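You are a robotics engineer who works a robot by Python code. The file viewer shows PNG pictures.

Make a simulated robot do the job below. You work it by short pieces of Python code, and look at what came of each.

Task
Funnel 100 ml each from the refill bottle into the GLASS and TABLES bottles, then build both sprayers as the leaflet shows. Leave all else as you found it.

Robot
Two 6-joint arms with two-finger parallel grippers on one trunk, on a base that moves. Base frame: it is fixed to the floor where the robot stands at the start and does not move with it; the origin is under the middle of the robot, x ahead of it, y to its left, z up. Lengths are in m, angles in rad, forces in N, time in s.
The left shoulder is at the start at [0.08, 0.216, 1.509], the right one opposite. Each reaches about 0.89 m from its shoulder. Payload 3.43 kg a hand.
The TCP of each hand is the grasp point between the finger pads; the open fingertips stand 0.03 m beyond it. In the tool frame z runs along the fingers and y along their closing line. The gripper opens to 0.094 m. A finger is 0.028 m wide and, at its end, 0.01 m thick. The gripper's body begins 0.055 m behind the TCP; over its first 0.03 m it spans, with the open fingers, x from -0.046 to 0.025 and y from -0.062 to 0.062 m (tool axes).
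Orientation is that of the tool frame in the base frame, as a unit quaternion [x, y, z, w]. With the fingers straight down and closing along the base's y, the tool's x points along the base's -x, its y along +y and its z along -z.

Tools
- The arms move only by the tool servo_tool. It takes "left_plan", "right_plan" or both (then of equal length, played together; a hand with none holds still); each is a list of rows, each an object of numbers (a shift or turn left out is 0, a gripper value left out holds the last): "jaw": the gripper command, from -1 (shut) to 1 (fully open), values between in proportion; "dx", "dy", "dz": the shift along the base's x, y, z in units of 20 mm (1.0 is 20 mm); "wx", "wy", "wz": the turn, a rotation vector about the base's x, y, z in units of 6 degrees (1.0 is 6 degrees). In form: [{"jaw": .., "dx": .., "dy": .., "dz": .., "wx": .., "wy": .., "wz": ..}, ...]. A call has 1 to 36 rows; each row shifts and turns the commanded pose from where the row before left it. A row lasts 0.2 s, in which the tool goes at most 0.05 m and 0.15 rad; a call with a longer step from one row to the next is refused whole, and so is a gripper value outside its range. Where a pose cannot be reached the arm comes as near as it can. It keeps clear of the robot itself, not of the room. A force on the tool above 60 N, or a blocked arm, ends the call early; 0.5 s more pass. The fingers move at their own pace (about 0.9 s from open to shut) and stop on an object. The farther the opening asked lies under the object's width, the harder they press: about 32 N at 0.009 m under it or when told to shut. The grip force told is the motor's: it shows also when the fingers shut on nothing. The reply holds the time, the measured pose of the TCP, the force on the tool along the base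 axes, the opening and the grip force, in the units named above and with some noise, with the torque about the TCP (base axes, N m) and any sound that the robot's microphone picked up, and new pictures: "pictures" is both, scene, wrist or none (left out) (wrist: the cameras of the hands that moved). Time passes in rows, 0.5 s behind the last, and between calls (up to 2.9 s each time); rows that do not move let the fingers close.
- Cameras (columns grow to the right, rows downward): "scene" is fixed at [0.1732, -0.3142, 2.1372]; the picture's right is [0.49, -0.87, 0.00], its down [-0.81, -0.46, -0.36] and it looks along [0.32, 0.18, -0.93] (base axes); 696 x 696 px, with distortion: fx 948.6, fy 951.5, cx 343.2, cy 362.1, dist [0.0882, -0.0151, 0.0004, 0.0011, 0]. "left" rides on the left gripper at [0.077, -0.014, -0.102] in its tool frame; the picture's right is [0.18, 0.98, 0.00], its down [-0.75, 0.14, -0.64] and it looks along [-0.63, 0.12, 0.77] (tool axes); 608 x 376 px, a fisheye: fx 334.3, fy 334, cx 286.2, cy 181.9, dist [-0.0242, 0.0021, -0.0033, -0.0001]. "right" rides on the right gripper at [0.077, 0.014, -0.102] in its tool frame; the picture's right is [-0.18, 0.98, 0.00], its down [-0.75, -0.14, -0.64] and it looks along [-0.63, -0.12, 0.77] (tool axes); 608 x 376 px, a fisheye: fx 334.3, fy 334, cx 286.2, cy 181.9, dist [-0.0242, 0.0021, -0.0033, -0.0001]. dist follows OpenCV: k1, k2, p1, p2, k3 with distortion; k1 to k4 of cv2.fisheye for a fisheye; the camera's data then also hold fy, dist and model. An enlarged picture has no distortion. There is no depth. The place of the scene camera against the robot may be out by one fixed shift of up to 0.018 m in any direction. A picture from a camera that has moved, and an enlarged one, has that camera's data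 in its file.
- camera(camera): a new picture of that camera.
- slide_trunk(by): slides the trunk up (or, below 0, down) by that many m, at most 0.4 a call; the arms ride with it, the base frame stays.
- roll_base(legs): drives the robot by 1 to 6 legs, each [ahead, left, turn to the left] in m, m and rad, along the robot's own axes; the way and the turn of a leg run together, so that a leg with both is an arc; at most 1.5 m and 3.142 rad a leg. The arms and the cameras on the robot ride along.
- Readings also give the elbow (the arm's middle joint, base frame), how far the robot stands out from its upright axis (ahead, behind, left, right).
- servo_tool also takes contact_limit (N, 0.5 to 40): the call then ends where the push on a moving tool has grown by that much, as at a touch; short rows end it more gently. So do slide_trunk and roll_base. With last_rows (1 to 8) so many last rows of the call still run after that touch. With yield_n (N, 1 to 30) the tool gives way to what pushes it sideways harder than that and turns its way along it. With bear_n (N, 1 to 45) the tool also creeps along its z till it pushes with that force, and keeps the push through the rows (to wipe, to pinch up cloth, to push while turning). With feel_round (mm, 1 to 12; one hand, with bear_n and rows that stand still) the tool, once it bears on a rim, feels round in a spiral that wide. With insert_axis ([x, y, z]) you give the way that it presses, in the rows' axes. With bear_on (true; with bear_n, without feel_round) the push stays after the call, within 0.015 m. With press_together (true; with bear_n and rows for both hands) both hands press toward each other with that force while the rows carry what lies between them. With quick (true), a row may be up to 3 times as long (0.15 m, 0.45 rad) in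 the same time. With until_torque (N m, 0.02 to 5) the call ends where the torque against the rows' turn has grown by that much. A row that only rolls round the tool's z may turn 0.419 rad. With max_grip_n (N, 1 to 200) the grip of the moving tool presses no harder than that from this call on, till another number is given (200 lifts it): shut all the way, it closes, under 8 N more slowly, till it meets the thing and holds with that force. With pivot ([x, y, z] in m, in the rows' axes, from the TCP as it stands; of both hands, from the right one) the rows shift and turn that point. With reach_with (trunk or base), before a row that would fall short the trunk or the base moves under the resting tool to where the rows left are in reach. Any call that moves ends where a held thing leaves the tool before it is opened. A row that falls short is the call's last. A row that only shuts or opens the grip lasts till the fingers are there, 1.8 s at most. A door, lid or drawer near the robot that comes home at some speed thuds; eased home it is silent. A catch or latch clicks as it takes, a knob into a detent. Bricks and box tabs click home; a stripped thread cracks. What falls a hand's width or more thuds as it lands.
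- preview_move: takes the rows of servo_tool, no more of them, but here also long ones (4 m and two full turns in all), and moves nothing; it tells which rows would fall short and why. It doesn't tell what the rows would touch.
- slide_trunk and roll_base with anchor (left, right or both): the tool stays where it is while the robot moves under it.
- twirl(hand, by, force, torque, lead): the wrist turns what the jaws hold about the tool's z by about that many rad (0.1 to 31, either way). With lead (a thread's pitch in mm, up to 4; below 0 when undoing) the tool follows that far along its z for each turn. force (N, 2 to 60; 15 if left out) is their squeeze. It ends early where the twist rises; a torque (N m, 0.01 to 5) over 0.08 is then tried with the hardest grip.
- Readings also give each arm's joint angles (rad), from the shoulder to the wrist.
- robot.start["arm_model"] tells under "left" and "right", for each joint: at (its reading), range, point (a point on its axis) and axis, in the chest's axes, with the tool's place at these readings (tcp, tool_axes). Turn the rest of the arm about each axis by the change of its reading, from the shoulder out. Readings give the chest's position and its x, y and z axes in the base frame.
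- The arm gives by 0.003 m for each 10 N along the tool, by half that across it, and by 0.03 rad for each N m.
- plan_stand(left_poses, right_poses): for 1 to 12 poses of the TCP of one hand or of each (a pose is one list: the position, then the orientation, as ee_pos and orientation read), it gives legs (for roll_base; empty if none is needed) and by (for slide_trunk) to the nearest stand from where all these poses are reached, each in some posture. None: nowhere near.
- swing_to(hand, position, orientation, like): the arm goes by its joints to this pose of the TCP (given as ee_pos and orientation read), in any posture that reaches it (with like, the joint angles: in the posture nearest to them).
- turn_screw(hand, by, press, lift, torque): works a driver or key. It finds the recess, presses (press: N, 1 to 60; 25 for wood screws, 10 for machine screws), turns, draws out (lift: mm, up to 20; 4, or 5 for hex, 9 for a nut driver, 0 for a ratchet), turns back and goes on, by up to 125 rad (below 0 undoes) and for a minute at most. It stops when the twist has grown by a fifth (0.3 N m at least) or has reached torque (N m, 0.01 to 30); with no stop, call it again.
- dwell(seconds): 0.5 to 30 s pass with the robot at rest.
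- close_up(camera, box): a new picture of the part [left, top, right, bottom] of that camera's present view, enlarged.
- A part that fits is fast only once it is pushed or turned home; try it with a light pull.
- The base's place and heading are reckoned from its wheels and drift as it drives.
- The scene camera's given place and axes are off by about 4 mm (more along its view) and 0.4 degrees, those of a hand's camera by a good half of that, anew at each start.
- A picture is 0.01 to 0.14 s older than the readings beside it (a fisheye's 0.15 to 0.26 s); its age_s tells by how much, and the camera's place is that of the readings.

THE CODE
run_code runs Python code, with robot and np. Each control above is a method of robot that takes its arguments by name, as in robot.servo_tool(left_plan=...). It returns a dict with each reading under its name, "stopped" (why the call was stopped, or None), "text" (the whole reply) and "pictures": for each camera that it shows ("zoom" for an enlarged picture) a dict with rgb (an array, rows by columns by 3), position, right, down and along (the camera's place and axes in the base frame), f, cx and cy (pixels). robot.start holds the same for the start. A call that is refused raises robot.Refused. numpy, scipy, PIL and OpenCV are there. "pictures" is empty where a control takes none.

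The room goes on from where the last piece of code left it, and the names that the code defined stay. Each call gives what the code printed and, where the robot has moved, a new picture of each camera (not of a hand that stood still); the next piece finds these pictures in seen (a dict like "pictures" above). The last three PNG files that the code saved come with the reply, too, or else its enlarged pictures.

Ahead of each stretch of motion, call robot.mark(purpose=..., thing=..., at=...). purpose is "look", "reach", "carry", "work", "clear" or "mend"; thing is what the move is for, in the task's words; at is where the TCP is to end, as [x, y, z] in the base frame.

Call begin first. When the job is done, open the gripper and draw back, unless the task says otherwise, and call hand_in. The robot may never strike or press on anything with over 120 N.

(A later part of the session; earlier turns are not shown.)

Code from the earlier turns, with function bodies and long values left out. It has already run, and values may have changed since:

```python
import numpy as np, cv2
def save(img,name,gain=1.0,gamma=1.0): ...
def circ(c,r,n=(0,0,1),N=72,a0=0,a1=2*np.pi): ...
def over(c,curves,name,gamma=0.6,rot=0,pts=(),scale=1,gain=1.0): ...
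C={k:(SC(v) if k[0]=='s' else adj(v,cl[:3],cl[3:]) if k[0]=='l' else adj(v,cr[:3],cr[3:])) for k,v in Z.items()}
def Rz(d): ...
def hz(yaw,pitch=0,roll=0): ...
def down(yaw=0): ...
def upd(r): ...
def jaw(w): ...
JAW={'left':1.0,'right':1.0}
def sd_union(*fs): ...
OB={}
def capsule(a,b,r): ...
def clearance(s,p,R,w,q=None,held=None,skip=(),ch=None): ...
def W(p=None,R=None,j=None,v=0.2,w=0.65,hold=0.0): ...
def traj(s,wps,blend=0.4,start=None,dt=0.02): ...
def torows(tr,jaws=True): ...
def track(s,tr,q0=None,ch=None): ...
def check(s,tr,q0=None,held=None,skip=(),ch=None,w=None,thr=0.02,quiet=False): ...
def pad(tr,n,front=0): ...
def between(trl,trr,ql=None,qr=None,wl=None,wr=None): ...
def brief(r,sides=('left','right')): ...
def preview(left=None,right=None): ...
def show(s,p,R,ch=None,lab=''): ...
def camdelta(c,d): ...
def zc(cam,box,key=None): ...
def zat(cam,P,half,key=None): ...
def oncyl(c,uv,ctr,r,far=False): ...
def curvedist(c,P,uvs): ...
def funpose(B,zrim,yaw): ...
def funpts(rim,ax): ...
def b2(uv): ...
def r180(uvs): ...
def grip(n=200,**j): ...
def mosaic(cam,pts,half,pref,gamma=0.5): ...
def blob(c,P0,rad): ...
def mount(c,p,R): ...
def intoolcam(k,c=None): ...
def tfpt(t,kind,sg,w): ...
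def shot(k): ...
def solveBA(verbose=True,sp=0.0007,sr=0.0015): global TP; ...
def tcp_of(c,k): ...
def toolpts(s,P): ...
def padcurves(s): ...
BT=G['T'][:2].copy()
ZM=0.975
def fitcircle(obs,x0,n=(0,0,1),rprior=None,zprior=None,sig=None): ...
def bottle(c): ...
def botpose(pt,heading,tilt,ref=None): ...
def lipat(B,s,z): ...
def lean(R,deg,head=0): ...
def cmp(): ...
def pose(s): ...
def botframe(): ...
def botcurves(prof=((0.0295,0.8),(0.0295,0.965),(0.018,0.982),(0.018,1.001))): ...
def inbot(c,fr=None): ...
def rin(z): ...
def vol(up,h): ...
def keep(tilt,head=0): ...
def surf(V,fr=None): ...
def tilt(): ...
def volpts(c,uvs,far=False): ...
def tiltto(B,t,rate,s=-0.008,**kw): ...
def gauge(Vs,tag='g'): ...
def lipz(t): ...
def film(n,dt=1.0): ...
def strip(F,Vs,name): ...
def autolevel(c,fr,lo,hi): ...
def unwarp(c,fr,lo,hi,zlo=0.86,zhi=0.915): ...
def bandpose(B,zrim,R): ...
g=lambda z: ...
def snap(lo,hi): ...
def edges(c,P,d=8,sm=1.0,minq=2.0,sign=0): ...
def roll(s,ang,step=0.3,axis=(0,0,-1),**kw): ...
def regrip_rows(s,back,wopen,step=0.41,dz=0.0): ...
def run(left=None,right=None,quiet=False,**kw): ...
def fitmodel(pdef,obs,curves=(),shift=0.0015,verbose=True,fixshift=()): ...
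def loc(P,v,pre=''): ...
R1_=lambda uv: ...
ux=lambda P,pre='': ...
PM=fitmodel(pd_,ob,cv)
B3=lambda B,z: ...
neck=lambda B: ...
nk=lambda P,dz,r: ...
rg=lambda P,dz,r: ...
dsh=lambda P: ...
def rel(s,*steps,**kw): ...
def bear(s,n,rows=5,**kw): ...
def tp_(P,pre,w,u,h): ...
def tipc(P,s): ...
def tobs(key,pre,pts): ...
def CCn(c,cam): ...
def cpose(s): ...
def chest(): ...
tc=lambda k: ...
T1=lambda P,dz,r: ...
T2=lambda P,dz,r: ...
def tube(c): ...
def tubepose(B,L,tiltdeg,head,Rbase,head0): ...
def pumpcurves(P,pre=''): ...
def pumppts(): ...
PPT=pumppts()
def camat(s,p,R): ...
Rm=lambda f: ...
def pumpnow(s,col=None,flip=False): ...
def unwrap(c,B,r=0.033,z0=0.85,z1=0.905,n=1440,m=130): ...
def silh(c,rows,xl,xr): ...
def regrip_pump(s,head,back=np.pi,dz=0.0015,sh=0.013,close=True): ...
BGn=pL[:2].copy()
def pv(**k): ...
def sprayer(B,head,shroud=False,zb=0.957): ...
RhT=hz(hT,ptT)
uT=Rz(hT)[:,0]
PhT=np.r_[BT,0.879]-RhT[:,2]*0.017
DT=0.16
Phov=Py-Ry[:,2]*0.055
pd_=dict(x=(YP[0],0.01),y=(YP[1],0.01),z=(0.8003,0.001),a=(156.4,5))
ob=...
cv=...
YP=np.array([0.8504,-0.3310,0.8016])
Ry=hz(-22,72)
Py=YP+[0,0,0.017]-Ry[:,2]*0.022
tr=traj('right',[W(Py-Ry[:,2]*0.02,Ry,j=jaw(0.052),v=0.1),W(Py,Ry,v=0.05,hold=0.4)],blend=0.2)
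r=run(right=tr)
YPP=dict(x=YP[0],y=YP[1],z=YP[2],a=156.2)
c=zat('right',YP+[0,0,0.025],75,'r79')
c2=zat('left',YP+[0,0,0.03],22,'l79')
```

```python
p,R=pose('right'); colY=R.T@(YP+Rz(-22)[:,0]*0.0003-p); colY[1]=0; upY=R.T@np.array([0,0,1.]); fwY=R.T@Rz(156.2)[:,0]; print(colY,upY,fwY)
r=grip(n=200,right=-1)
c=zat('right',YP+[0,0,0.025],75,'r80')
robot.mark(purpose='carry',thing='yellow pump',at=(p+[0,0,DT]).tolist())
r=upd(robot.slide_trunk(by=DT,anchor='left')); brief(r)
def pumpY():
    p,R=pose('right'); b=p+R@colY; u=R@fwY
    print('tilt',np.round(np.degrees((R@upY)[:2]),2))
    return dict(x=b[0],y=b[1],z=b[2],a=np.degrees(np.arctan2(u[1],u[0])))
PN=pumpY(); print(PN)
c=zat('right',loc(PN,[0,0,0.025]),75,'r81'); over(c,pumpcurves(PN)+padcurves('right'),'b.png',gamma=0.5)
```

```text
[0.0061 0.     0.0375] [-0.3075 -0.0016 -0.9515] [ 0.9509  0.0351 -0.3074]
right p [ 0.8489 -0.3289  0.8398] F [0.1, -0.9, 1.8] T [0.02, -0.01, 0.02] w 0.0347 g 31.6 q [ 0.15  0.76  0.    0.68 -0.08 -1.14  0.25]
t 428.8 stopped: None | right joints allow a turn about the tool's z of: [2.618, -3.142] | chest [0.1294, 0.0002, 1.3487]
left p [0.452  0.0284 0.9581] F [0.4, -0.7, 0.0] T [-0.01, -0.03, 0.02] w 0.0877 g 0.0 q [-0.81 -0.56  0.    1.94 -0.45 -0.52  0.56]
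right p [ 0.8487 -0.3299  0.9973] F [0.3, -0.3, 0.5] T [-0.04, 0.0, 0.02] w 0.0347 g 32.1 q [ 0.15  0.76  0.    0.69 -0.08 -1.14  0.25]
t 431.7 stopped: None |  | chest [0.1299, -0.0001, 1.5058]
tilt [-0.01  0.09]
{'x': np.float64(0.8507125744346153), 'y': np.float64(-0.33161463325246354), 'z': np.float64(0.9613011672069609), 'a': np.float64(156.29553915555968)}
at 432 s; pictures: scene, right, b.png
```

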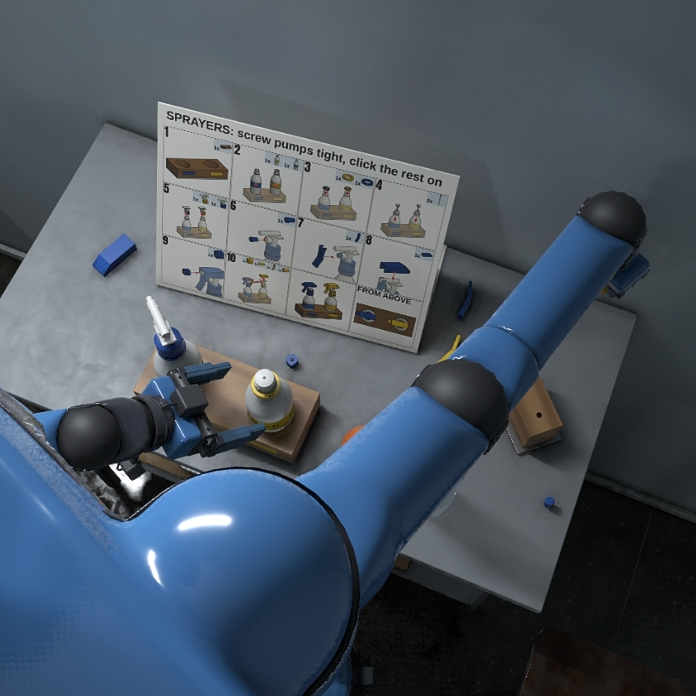

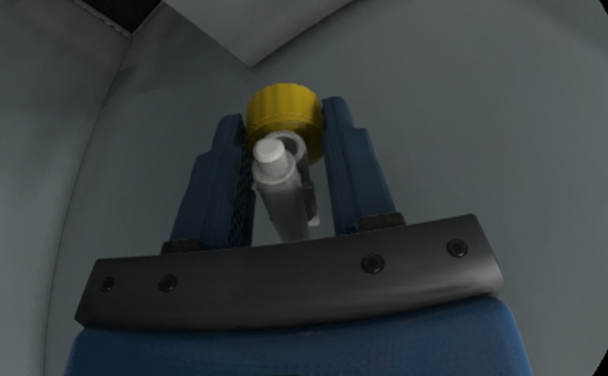

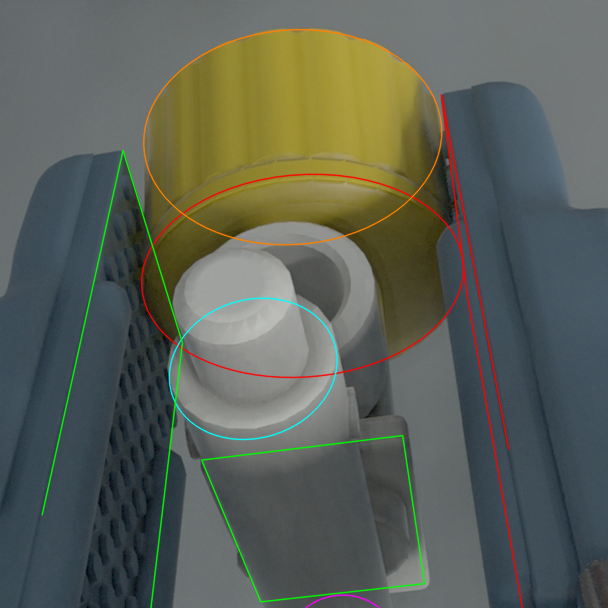

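```python
OB.pop('ypump',None)
pR,RR=pose('right'); pL,RL=pose('left')
Rpump_t=np.c_[fwY,np.cross(upY,fwY),upY]; heldY=colY+PPT@Rpump_t.T
def ypose(B,zb,hh):
    R=hz(hh,72); return np.r_[B[:2],zb]-R@colY,R
H0=92
wps=[W(*ypose([0.74,-0.27],0.985,0),v=0.25),W(*ypose([0.60,-0.14],1.0,40),v=0.25),W(*ypose(BT+[0.005,-0.012],0.997,H0-4),v=0.2),W(*ypose(BT,0.988,H0),v=0.05,hold=0.4)]
trR=traj('right',wps)
qR=check('right',trR,held=heldY,w=0.035,thr=0.04); between([(pL,RL,JAW['left'])],trR,wr=0.035); print(pv(right=trR))
hold=traj('left',[W(PhT-uT*0.015+[0,0,0.015],RhT,v=0.1),W(PhT,RhT,v=0.06)]); qL=check('left',hold,thr=0.03); print(pv(left=hold))
turn=[(*ypose(BT,0.961,hh),-0.27) for hh in range(H0,15,-8)]; check('right',turn,q0=qR[-1],thr=0.03); between([hold[-1]],turn,ql=qL[-1],qr=qR[-1])
```

```text
right rows 21 ikerr 0.0000@1 margin 0.20 max dq 0.25 q_end [-0.45 -0.05  0.    1.98  0.29 -1.79 -1.07]
   near: [('held', 'tables', np.float64(13.5), 19), ('fing', 'tables', np.float64(18.6), 20), ('fing', 'wall', np.float64(29.4), 0), ('body', 'wall', np.float64(29.8), 0), ('held', 'wall', np.float64(35.6), 0)]
   between arms (np.float64(0.0422), 21, 'body', 'fing')
ok
left rows 7 ikerr 0.0000@6 margin 0.60 max dq 0.34 q_end [-0.77 -0.37  0.    1.48 -1.48 -0.22  1.59]
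   near: [('fing', 'stand', np.float64(9.6), 7), ('fing', 'tables', np.float64(10.4), 4), ('fing', 'glass', np.float64(16.3), 7), ('body', 'tables', np.float64(24.5), 7), ('body', 'glass', np.float64(25.4), 7), ('fing', 'bspray', np.float64(27.4), 0)]
ok
right rows 9 ikerr 0.0000@5 margin 0.30 max dq 0.17 q_end [-0.69 -0.15  0.    2.   -0.1  -1.55  0.33]
   near: [('fing', 'tables', np.float64(3.0), 5)]
   between arms (np.float64(0.0186), 7, 'body', 'fing')
at 432 s; pictures: scene
```

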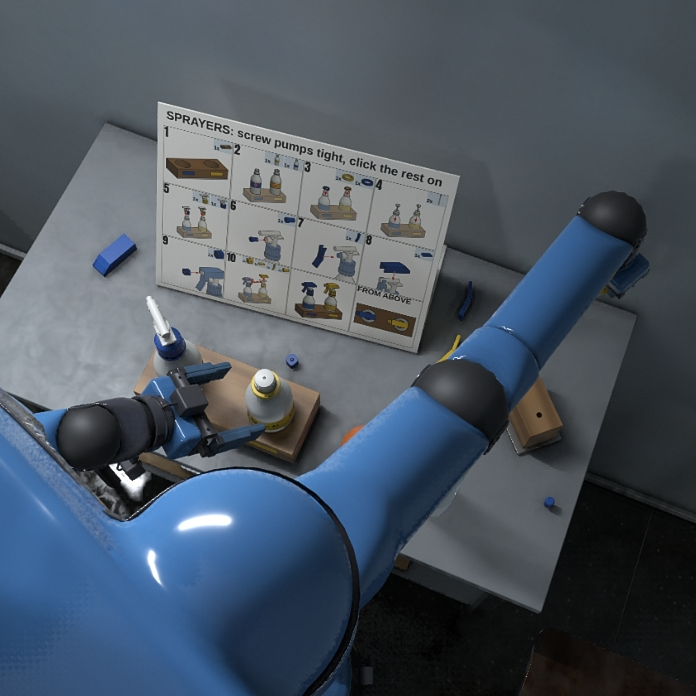

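```python
robot.mark(purpose='carry',thing='yellow pump',at=trR[-1][0].tolist())
r=run(right=trR)
PN=pumpY(); print(PN); b0=loc(PN,[0,0,0])
c=zat('right',[*BT,ZM+0.004],50,'r82'); over(c,neck(BT)+[circ(b0,0.0178)],'a.png',gamma=0.5)
c2=zat('left',[*BT,ZM+0.004],50,'l82'); over(c2,neck(BT)+[circ(b0,0.0178)],'b.png',gamma=0.5)
```

```text
right p [ 0.5052 -0.007   1.0249] F [0.6, 0.3, 0.5] T [0.01, -0.02, -0.01] w 0.0347 g 32.0 q [-0.46 -0.04  0.    1.98  0.29 -1.8  -1.06]
t 436.0 stopped: None | right joints allow a turn about the tool's z of: [4.014, -1.92] | chest [0.1297, -0.0001, 1.5058]
   right err mm [-1.7  1.6  2.6] deg [-0.15  0.1  -0.05]
tilt [0.2  0.06]
{'x': np.float64(0.498711406300695), 'y': np.float64(-0.00029454407755105834), 'z': np.float64(0.9905428007903577), 'a': np.float64(-90.05951971556182)}
at 436 s; pictures: scene, right, a.png, b.png
```

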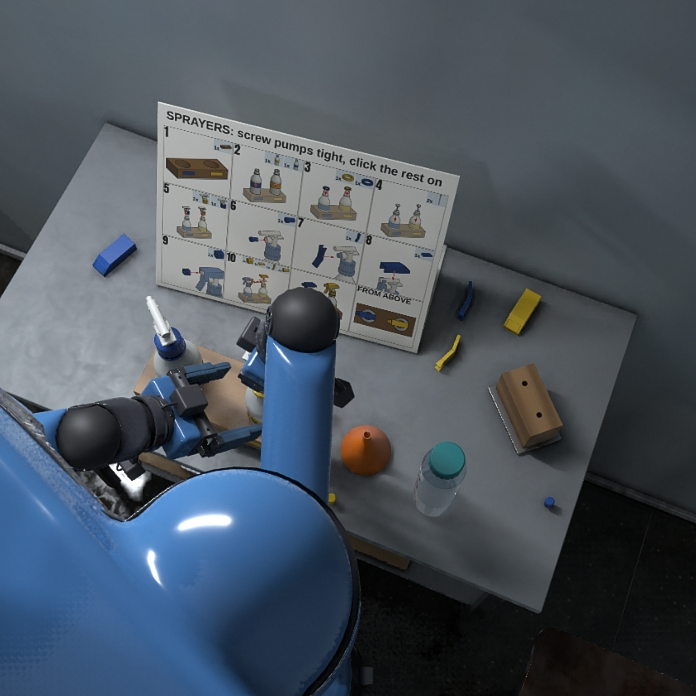

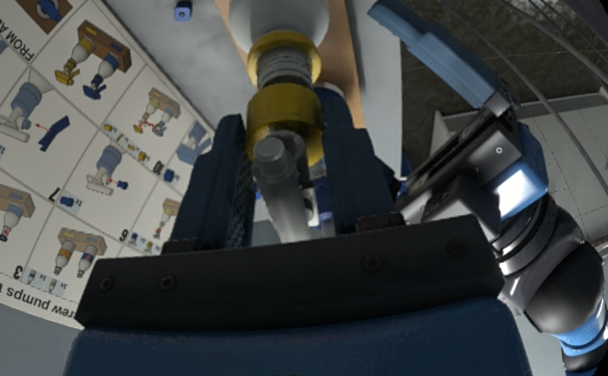

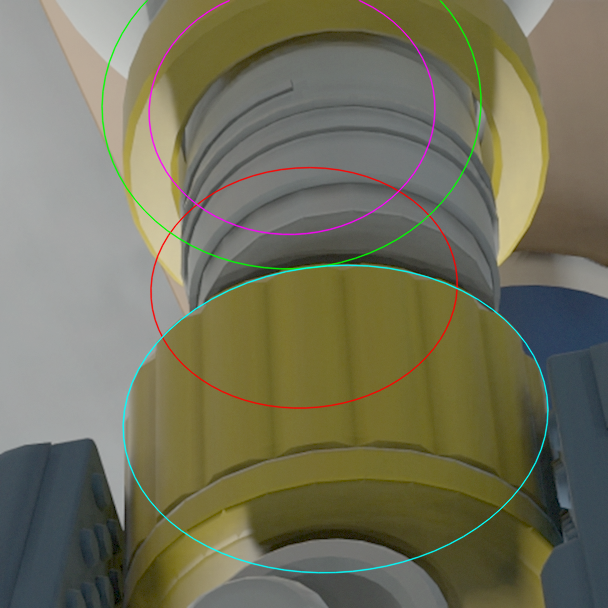

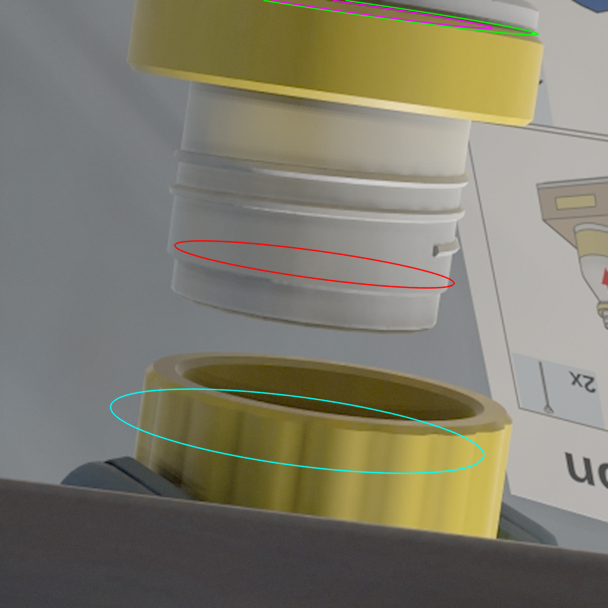

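```python
pd_=dict(dx=(0,0.01),dy=(0,0.01),dz=(0.013,0.01))
nk_=lambda P:circ([*BT,ZM],0.0135,N=180); cl_=lambda P:circ([BT[0]+P['dx'],BT[1]+P['dy'],ZM+P['dz']],0.0178,N=180)
cv=[('r82',nk_,[(345,183),(290,191),(240,220),(208,265),(198,300),(410,190),(465,222),(493,265)]),
    ('r82',cl_,[(345,265),(260,277),(190,312),(140,370),(124,420),(440,279),(510,325),(548,405)]),
    ('l82',nk_,[(168,254),(450,292),(270,281),(360,293)]),
    ('l82',cl_,[(148,370),(200,353),(300,358),(400,374),(480,397),(512,419),(440,432),(330,425),(220,403)])]
F_=fitmodel(pd_,[],cv,shift=0.004)
```

```text
{'dx': (0.0021, 0.0002), 'dy': (0.0028, 0.0001), 'dz': (0.0111, 0.0001)}
shifts [[0.5, 0.1, -0.8], [3.7, -0.3, -2.5]]
[('r82', 'curve', [-0.2, 2.5, 0.7, -4.0, -4.7, 0.3, -1.7, -3.6]), ('r82', 'curve', [-1.2, 0.2, 0.4, -0.2, 2.5, 1.0, -0.0, 3.3]), ('l82', 'curve', [-1.1, -0.2, 0.3, 0.0]), ('l82', 'curve', [3.2, -1.0, -1.1, -0.4, 1.2, 0.2, -0.4, -1.8, -0.2])]
at 436 s; pictures: none, as the robot has not moved
```

```python
pR,RR=pose('right'); robot.mark(purpose='carry',thing='yellow pump',at=(pR+[-0.0021,-0.0028,-0.026]).tolist())
r=rel('right',([-0.0021,-0.0028,-0.005],0.025),([0,0,-0.0215],0.02),contact_limit=3)
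PN=pumpY(); print(PN); b0=loc(PN,[0,0,0])
c2=zat('left',[*BT,0.965],50,'l83'); over(c2,neck(BT)+[circ(b0,0.0178)],'b.png',gamma=0.5)
```

```text
right p [ 0.5017 -0.01    1.0035] F [-0.8, -0.4, 1.0] T [0.01, -0.01, -0.02] w 0.0347 g 31.4 q [-0.45 -0.07  0.    1.93  0.29 -1.73 -1.09]
t 438.1 stopped: stopped in row 7 (right hand): the force on the tool changed by as much as was asked; the commanded pose now lies on the row's line, as far along as the tool got | right joints allow a turn about the tool's z of: [4.014, -1.92] / stopped in row 7 (right hand): the force on the tool changed by as much as was asked; the commanded pose now lies on the row's line, as far along as the tool got | chest [0.1299, -0.0001, 1.5058]
   right err mm [-0.4 -0.   1.6] deg [ 0.06 -0.03 -0.13]
tilt [0.17 0.  ]
{'x': np.float64(0.4962184569530882), 'y': np.float64(-0.003105041573718187), 'z': np.float64(0.965661029359423), 'a': np.float64(-90.18698856012412)}
at 438 s; pictures: scene, right, b.png
```

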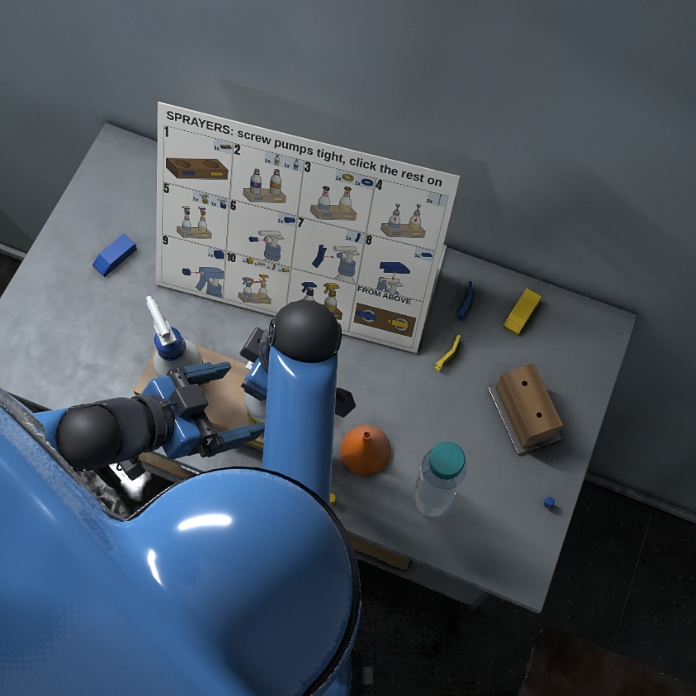

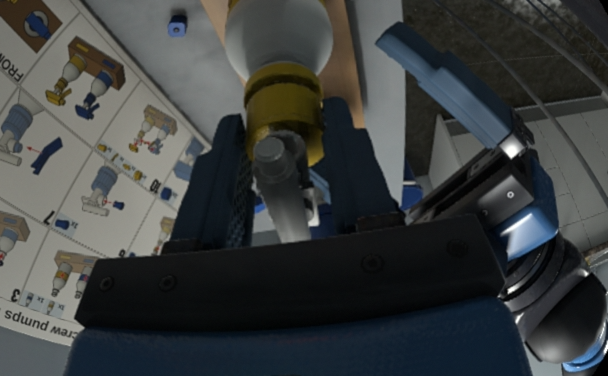

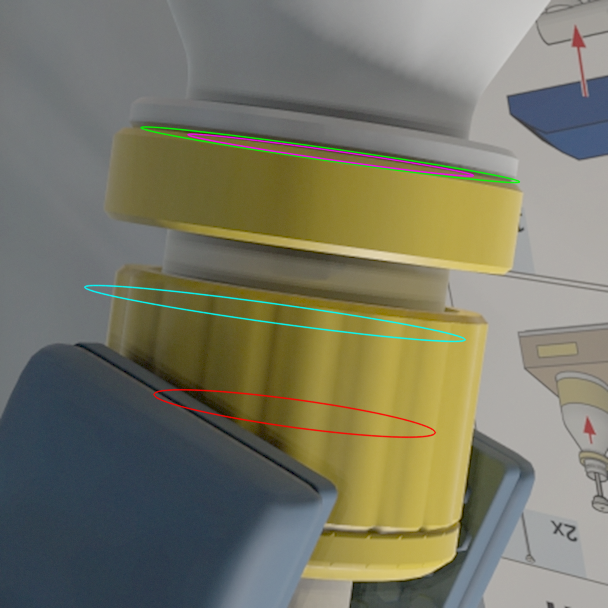

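```python
pR,RR=pose('right'); b=pR+RR@colY
wps=[W(b+Rz(-a)@(pR-b)+[0,0,-0.001-0.0008*a/68],Rz(-a)@RR,w=0.55) for a in np.linspace(4,68,9)]
trR=traj('right',[W(pR+[0,0,-0.001],v=0.005)]+wps,blend=0.2)
trL=traj('left',[W(PhT-uT*0.015+[0,0,0.015],RhT,v=0.09),W(PhT,RhT,v=0.05,hold=0.3)])
between(trL,trR,wr=0.035)
robot.mark(purpose='work',thing='yellow pump',at=trR[-1][0].tolist())
r=run(left=trL,right=trR)
PN=pumpY(); print(PN)
c=zat('left',[*BT,0.88],130,'l84'); over(c,[circ([*BT,0.879],0.033)]+padcurves('left'),'a.png',gamma=0.5)
c2=zat('right',loc(PN,[0,0,0.0]),60,'r84'); over(c2,pumpcurves(PN),'b.png',gamma=0.5)
```

```text
between arms (np.float64(0.0184), 10, 'body', 'fing')
left p [0.4886 0.0047 0.8877] F [-0.2, -0.5, -0.2] T [-0.05, 0.0, 0.01] w 0.0877 g 0.1 q [-0.78 -0.37  0.    1.48 -1.46 -0.23  1.58]
right p [ 0.4967 -0.0072  1.0037] F [0.4, -0.6, 3.6] T [-0.2, -0.03, 0.02] w 0.0347 g 31.3 q [-0.67 -0.16  0.    2.02 -0.08 -1.56  0.24]
t 440.9 stopped: None | left joints allow a turn about the tool's z of: [4.538, -1.396] / right joints allow a turn about the tool's z of: [2.618, -3.142] | chest [0.1296, 0.0, 1.5058]
   left err mm [-0.3 -1.1  0.1] deg [-0.12  0.16 -0.16]
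   right err mm [ 0.4 -1.2  3.1] deg [ 0.14 -0.15  0.24]
tilt [-0.09 -0.29]
{'x': np.float64(0.49673130682429334), 'y': np.float64(-0.004151257626575315), 'z': np.float64(0.9670213726532291), 'a': np.float64(-157.95202768280217)}
at 441 s; pictures: scene, right, left, a.png, b.png
```

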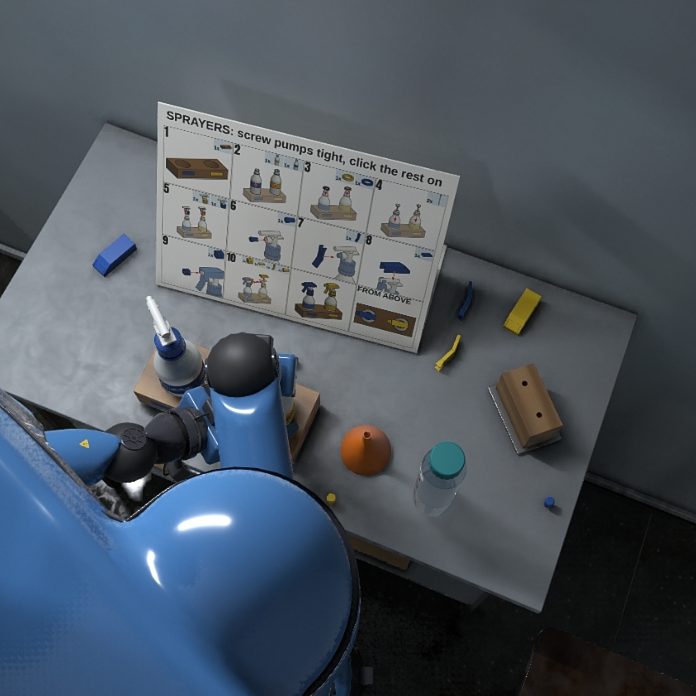

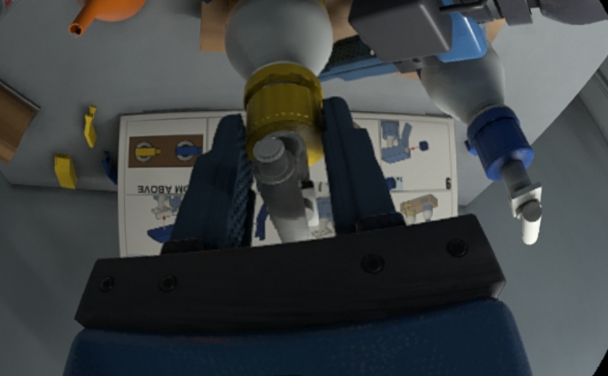

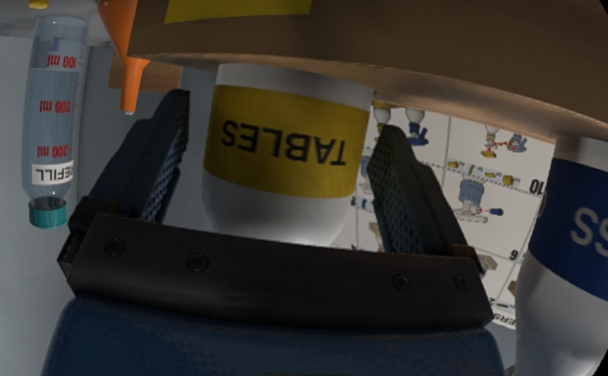

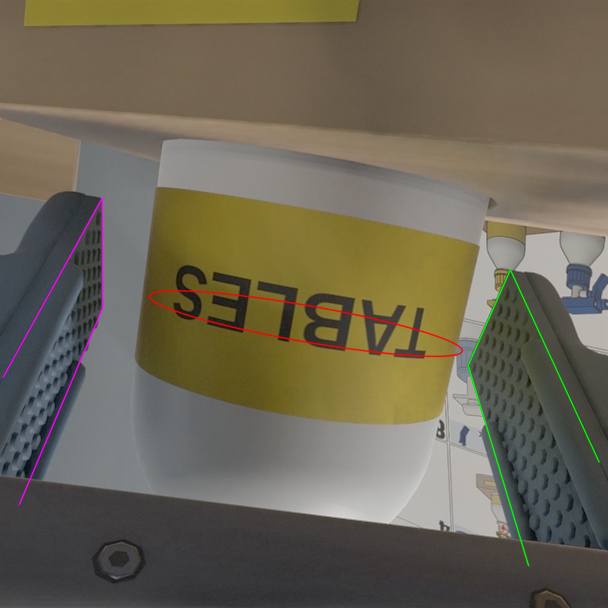

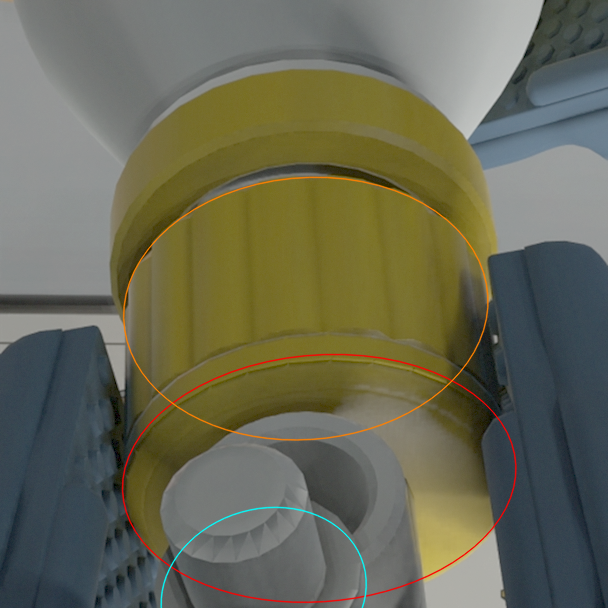

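```python
pR,RR=pose('right'); pL,RL=pose('left'); b=pR+RR@colY; hb=202.0
Pg=b+[0,0,0.0348+0.0015]; Pup=Pg+Rz(hb)[:,0]*0.013+[0,0,0.02]
t1=traj('right',[W(pR,j=1.0,hold=0.6),W(Pup,down(24+20),v=0.06,w=0.7)],blend=0.2)
n=7; ang=(hb-44)/n
t2=[(Pup,down(44+ang*i),1.0) for i in range(1,n+1)]
t3=[(Pup*(1-f)+Pg*f,down(hb),j) for f,j in((0.5,jaw(0.06)),(1,jaw(0.06)),(1,jaw(0.06)))]
trR=t1+t2+t3
qR=check('right',trR[2:],thr=0.03); between([(pL,RL,jaw(0.066))],trR[2:])
OB['yspray']=sprayer(b,hb,zb=b[2]); check('right',trR[4:],thr=0.02); OB.pop('yspray'); print(pv(right=trR))
```

```text
right rows 16 ikerr 0.0000@12 margin 0.05 max dq 0.39 q_end [-0.63  0.02  0.    1.86  0.   -1.89 -2.9 ]
   near: [('fing', 'tables', np.float64(15.1), 15)]
   between arms (np.float64(0.0117), 2, 'body', 'fing')
right rows 14 ikerr 0.0000@10 margin 0.05 max dq 0.39 q_end [-0.63  0.02  0.    1.86  0.   -1.89 -2.9 ]
   near: [('fing', 'yspray', np.float64(10.5), 12), ('fing', 'tables', np.float64(15.1), 13), ('body', 'yspray', np.float64(18.6), 0)]
ok
at 441 s; pictures: scene
```

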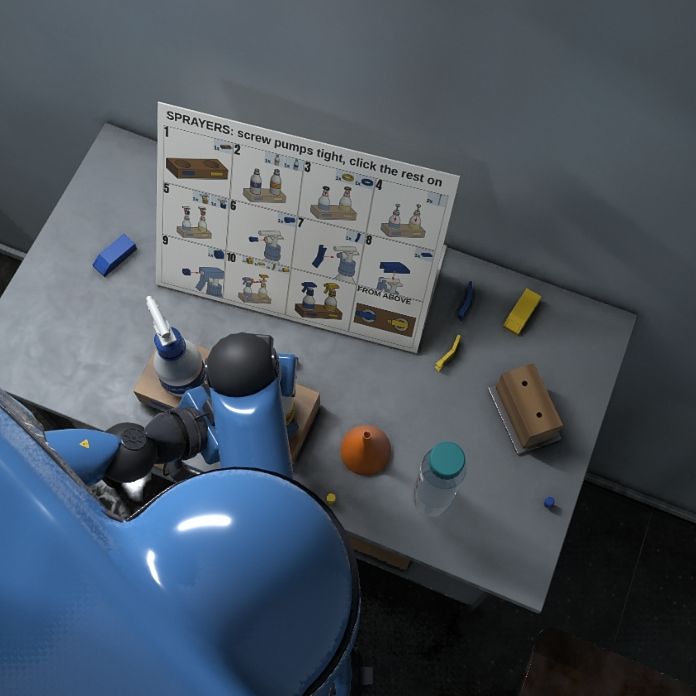

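```python
robot.mark(purpose='reach',thing='TABLES bottle',at=pL.tolist())
r=grip(n=200,left=-1)
t1=traj('right',[W(pR,j=jaw(0.06),hold=0.4),W(Pup,down(44),j=1.0,v=0.06,w=0.6)],blend=0.2)
trR=t1+t2+t3
robot.mark(purpose='work',thing='yellow pump',at=Pg.tolist())
r=run(right=trR)
PN=pumpnow('right',col=np.array([0,0,0.0348])); print(PN)
c2=zat('right',loc(PN,[0,0,0.015]),70,'r85'); over(c2,pumpcurves(PN)+padcurves('right'),'b.png',gamma=0.5)
```

```text
left p [0.4884 0.0045 0.8874] F [1.5, 0.2, 1.1] T [0.05, 0.04, -0.02] w 0.0664 g 31.5 q [-0.78 -0.37  0.    1.48 -1.46 -0.23  1.58]
t 442.0 stopped: None | left joints allow a turn about the tool's z of: [4.538, -1.396] | chest [0.1295, -0.0001, 1.5058]
right p [ 0.5021 -0.0051  1.0013] F [-1.0, -0.1, 0.1] T [-0.01, -0.05, 0.0] w 0.0594 g 0.0 q [-0.63  0.02  0.    1.86 -0.   -1.87 -2.9 ]
t 446.2 stopped: None | right joints allow a turn about the tool's z of: [5.76, 0.0] | chest [0.1296, -0.0001, 1.5058]
   right err mm [ 0.7  0.4 -2.8] deg [ 0.24 -0.19 -0.08]
{'x': np.float64(0.4975666351072362), 'y': np.float64(-0.0036380106565993397), 'z': np.float64(0.9657325714690657), 'a': np.float64(-158.08094423525708)}
at 446 s; pictures: scene, right, left, b.png
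```

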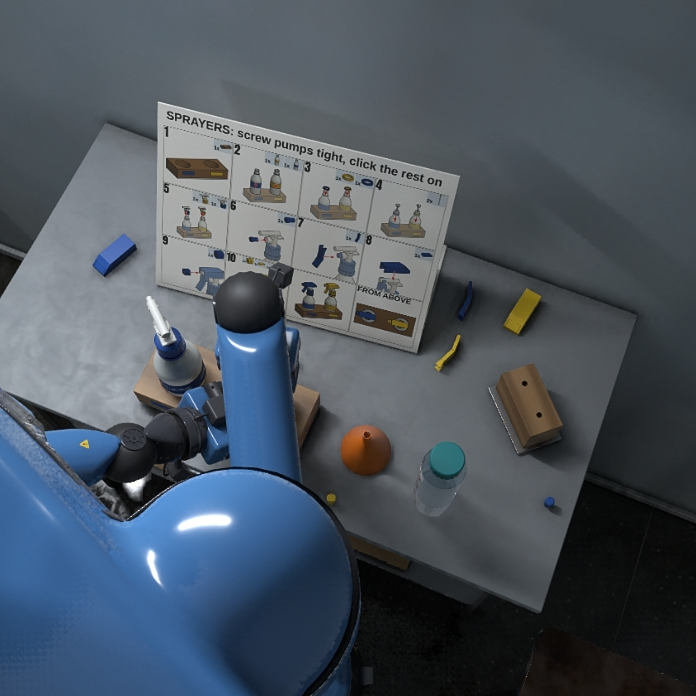

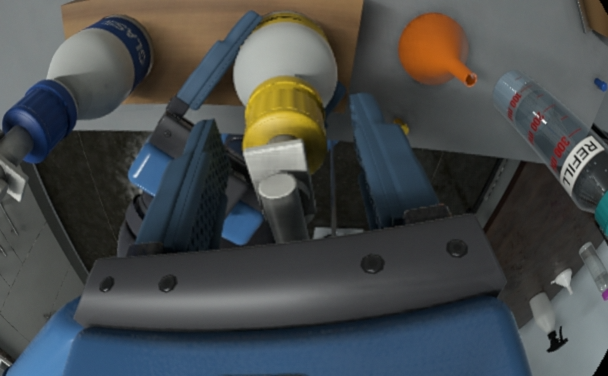

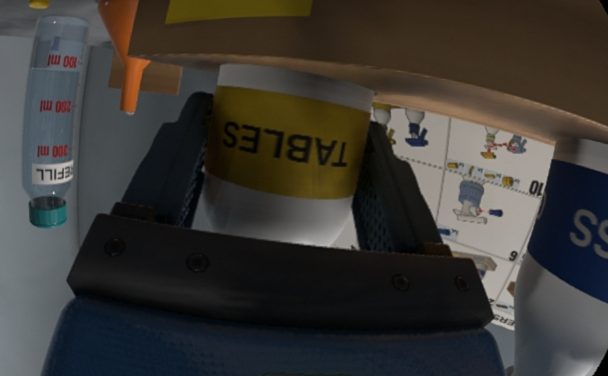

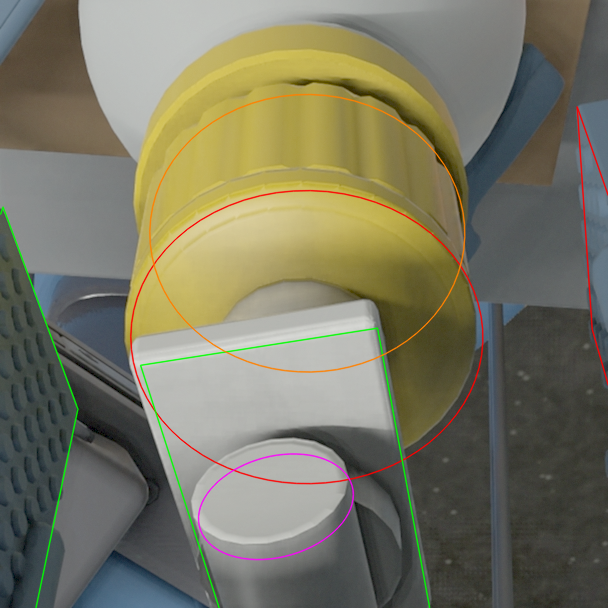

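```python
pR,RR=pose('right'); d=RR@np.array([0.0013,-0.0005,0])/0.02
robot.mark(purpose='work',thing='yellow pump',at=pR.tolist())
r=upd(robot.servo_tool(right_plan=[dict(dx=float(d[0]),dy=float(d[1]),dz=float(d[2]),jaw=jaw(0.045)),dict(jaw=-1.0)],max_grip_n=200)); JAW['right']=-1.0; brief(r)
r=roll('right',5.8,step=0.33,bear_n=4,until_torque=0.35)
PN=pumpnow('right',col=np.array([0,0,0.0348])); print(PN)
c2=zat('right',loc(PN,[0,0,0.015]),70,'r86'); over(c2,pumpcurves(PN)+padcurves('right'),'b.png',gamma=0.5)
```

```text
left p [0.4884 0.0046 0.8874] F [0.2, 0.2, 1.3] T [-0.08, 0.04, 0.04] w 0.0664 g 32.0 q [-0.78 -0.37  0.    1.48 -1.46 -0.22  1.58]
right p [ 0.5029 -0.0033  1.0003] F [-0.5, -0.9, 0.8] T [-0.05, 0.02, 0.01] w 0.0346 g 32.0 q [-0.63  0.03  0.    1.85 -0.   -1.87 -2.9 ]
t 447.1 stopped: None | right joints allow a turn about the tool's z of: [5.76, 0.0] | chest [0.1296, 0.0, 1.5058]
left p [0.4884 0.0047 0.8873] F [1.5, 0.1, 0.2] T [-0.1, 0.04, -0.04] w 0.0664 g 31.7 q [-0.78 -0.37  0.    1.48 -1.47 -0.22  1.59]
right p [ 0.5024 -0.004   0.9968] F [-0.5, -1.5, 3.3] T [0.0, 0.01, 0.05] w 0.0346 g 31.8 q [-0.63  0.02  0.    1.84  0.   -1.86  2.91]
t 451.2 stopped: None | right joints allow a turn about the tool's z of: [0.0, -5.76] | chest [0.1297, 0.0, 1.5058]
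   turned 5.803 cam z [0.4868 0.0048 0.8864] [ 0.4967 -0.0043  0.9974]
{'x': np.float64(0.49680845215250585), 'y': np.float64(-0.004201167674981342), 'z': np.float64(0.9626164984086908), 'a': np.float64(-130.53006318279876)}
at 451 s; pictures: scene, right, b.png
```

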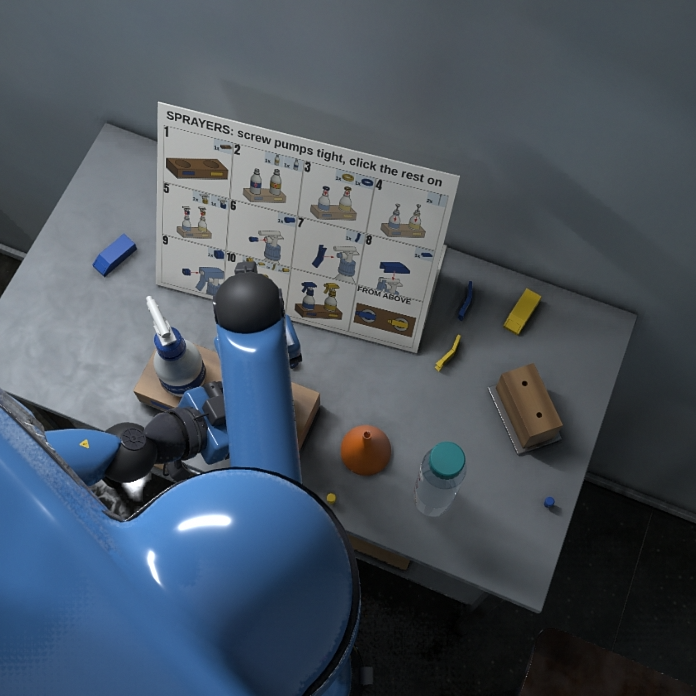

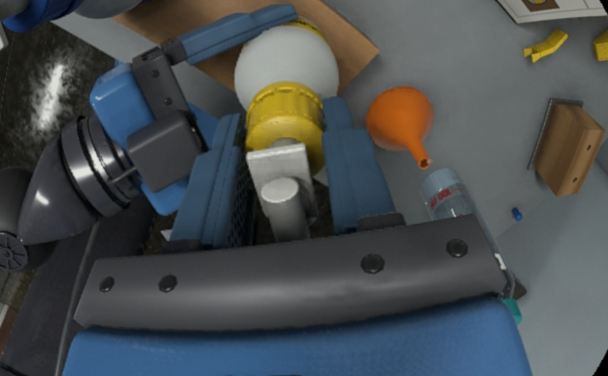

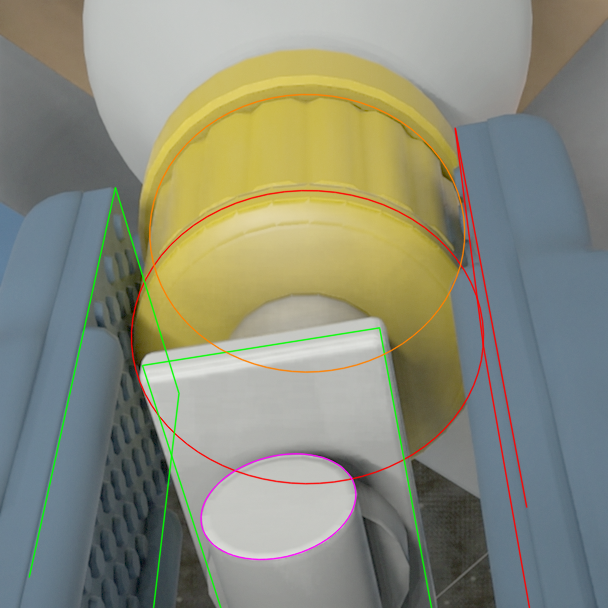

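```python
def regrip2(s,head,back=np.pi,dz=0.001,sh=0.013,up=0.02):
    d=(Rz(head)[:,0]*sh+[0,0,up])/0.02; n=int(np.ceil(abs(back)/0.41)); w=back/n/np.radians(6)
    v=lambda a,**k:dict(dx=float(a[0]),dy=float(a[1]),dz=float(a[2]),**k)
    rows=[dict(jaw=jaw(0.058),dz=dz/0.02),{},v(d/2),v(d/2,jaw=1.0),{}]+[dict(wz=float(w))]*n+[v(-d/2,jaw=jaw(0.055)),v(-d/2),{},dict(jaw=-1.0)]
    r=upd(robot.servo_tool(**{s+'_plan':rows},max_grip_n=200)); JAW[s]=-1.0; brief(r,(s,)); return r
pR,RR=pose('right'); pL,RL=pose('left')
between([(pL,RL,jaw(0.066))],[(pR,RR,jaw(0.058))]); between([(pL,RL,jaw(0.066))],[(pR+Rz(229.5)[:,0]*0.013+[0,0,0.02],Rz(a)@RR,1.0) for a in range(0,181,20)])
robot.mark(purpose='work',thing='yellow pump',at=pR.tolist())
r=regrip2('right',229.5)
r=roll('right',3.15,step=0.32,bear_n=4,until_torque=0.35)
PN=pumpnow('right',col=np.array([0,0,0.0348]),flip=True); print(PN)
c2=zat('right',loc(PN,[0,0,0.015]),70,'r87'); over(c2,pumpcurves(PN)+padcurves('right'),'b.png',gamma=0.5)
```

```text
between arms (np.float64(0.0123), 0, 'body', 'fing')
   between arms (np.float64(0.0211), 0, 'body', 'fing')
right p [ 0.5028 -0.0036  0.9966] F [-0.3, -0.6, 1.2] T [-0.03, 0.02, 0.01] w 0.0346 g 32.1 q [-0.63  0.03  0.    1.84 -0.   -1.87 -0.24]
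t 455.7 stopped: None | right joints allow a turn about the tool's z of: [3.142, -2.618] | chest [0.1297, 0.0, 1.5058]
left p [0.4869 0.0041 0.8867] F [-0.5, 0.9, 2.9] T [0.16, -0.03, 0.27] w 0.0659 g 30.3 q [-0.78 -0.38  0.    1.48 -1.47 -0.22  1.59]
right p [ 0.5027 -0.0037  0.9962] F [1.5, 0.3, 1.0] T [-0.05, -0.09, -0.24] w 0.0346 g 31.7 q [-0.62  0.03  0.    1.83  0.   -1.87  1.14]
t 457.4 stopped: stopped in row 6 (right hand): the torque grew by the amount asked; the commanded pose is now the measured one | right joints allow a turn about the tool's z of: [1.745, -4.014] / stopped in row 6 (right hand): the torque grew by the amount asked; the commanded pose is now the measured one | chest [0.1296, 0.0002, 1.5058]
   turned 1.374 cam z [0.4866 0.0059 0.8869] [ 0.4993 -0.0042  0.9976]
{'x': np.float64(0.49919642229255745), 'y': np.float64(-0.004279065498624643), 'z': np.float64(0.9628034109970257), 'a': np.float64(150.73354578277102)}
at 457 s; pictures: scene, right, b.png
```

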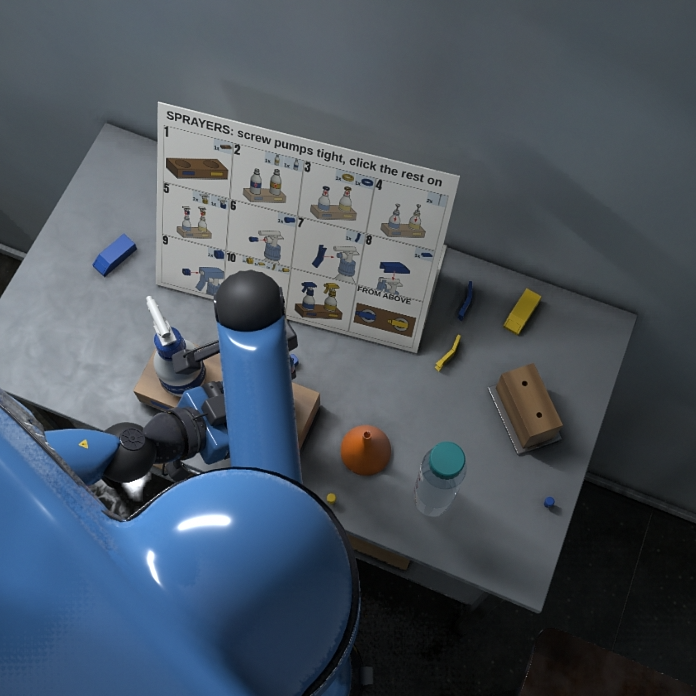

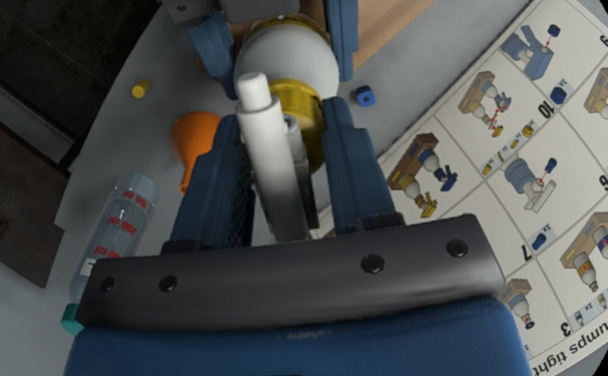

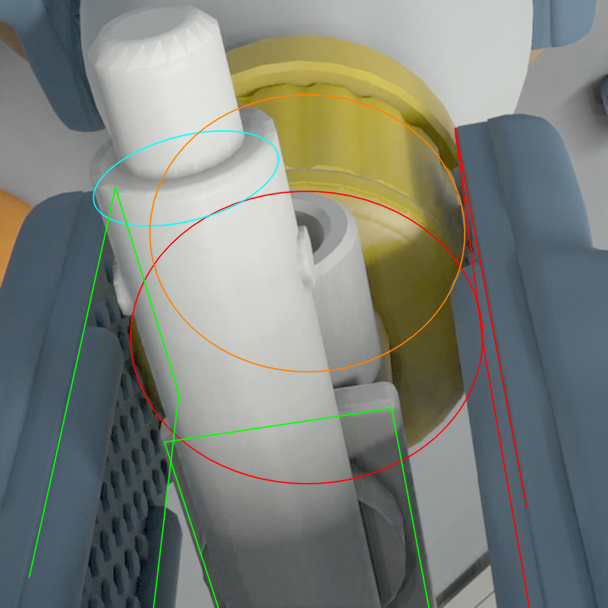

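```python
cA=zat('left',[*BT,0.88],130,'l88')
robot.mark(purpose='work',thing='yellow pump',at=pose('right')[0].tolist())
r=roll('right',0.10,step=0.025,until_torque=1.0)
cB=zat('left',[*BT,0.88],130,'l89'); save(np.hstack([C['l84']['rgb'],cA['rgb'],cB['rgb']]),'a.png',gamma=0.5)
PN=pumpnow('right',col=np.array([0,0,0.0348]),flip=True); print(PN)
c2=zat('right',loc(PN,[0.012,0.008,0.0]),28,'r89'); save(c2['rgb'],'b.png',gamma=0.6)
```

```text
left p [0.4864 0.0041 0.8867] F [-0.2, 4.4, 1.9] T [0.05, -0.07, -0.44] w 0.0658 g 29.7 q [-0.75 -0.38  0.    1.48 -1.49 -0.18  1.59]
right p [ 0.5022 -0.0038  0.9962] F [-0.3, -2.3, 1.0] T [0.01, 0.02, 0.49] w 0.0346 g 31.9 q [-0.63  0.03  0.    1.84  0.   -1.87  1.21]
t 458.4 stopped: None | right joints allow a turn about the tool's z of: [1.745, -4.189] | chest [0.1297, 0.0003, 1.5058]
   turned 0.073 cam z [0.4857 0.0058 0.8865] [ 0.498  -0.0036  0.9976]
{'x': np.float64(0.4978764889889641), 'y': np.float64(-0.003760212422393738), 'z': np.float64(0.9627540368055822), 'a': np.float64(146.56305293716127)}
at 458 s; pictures: scene, right, a.png, b.png
```

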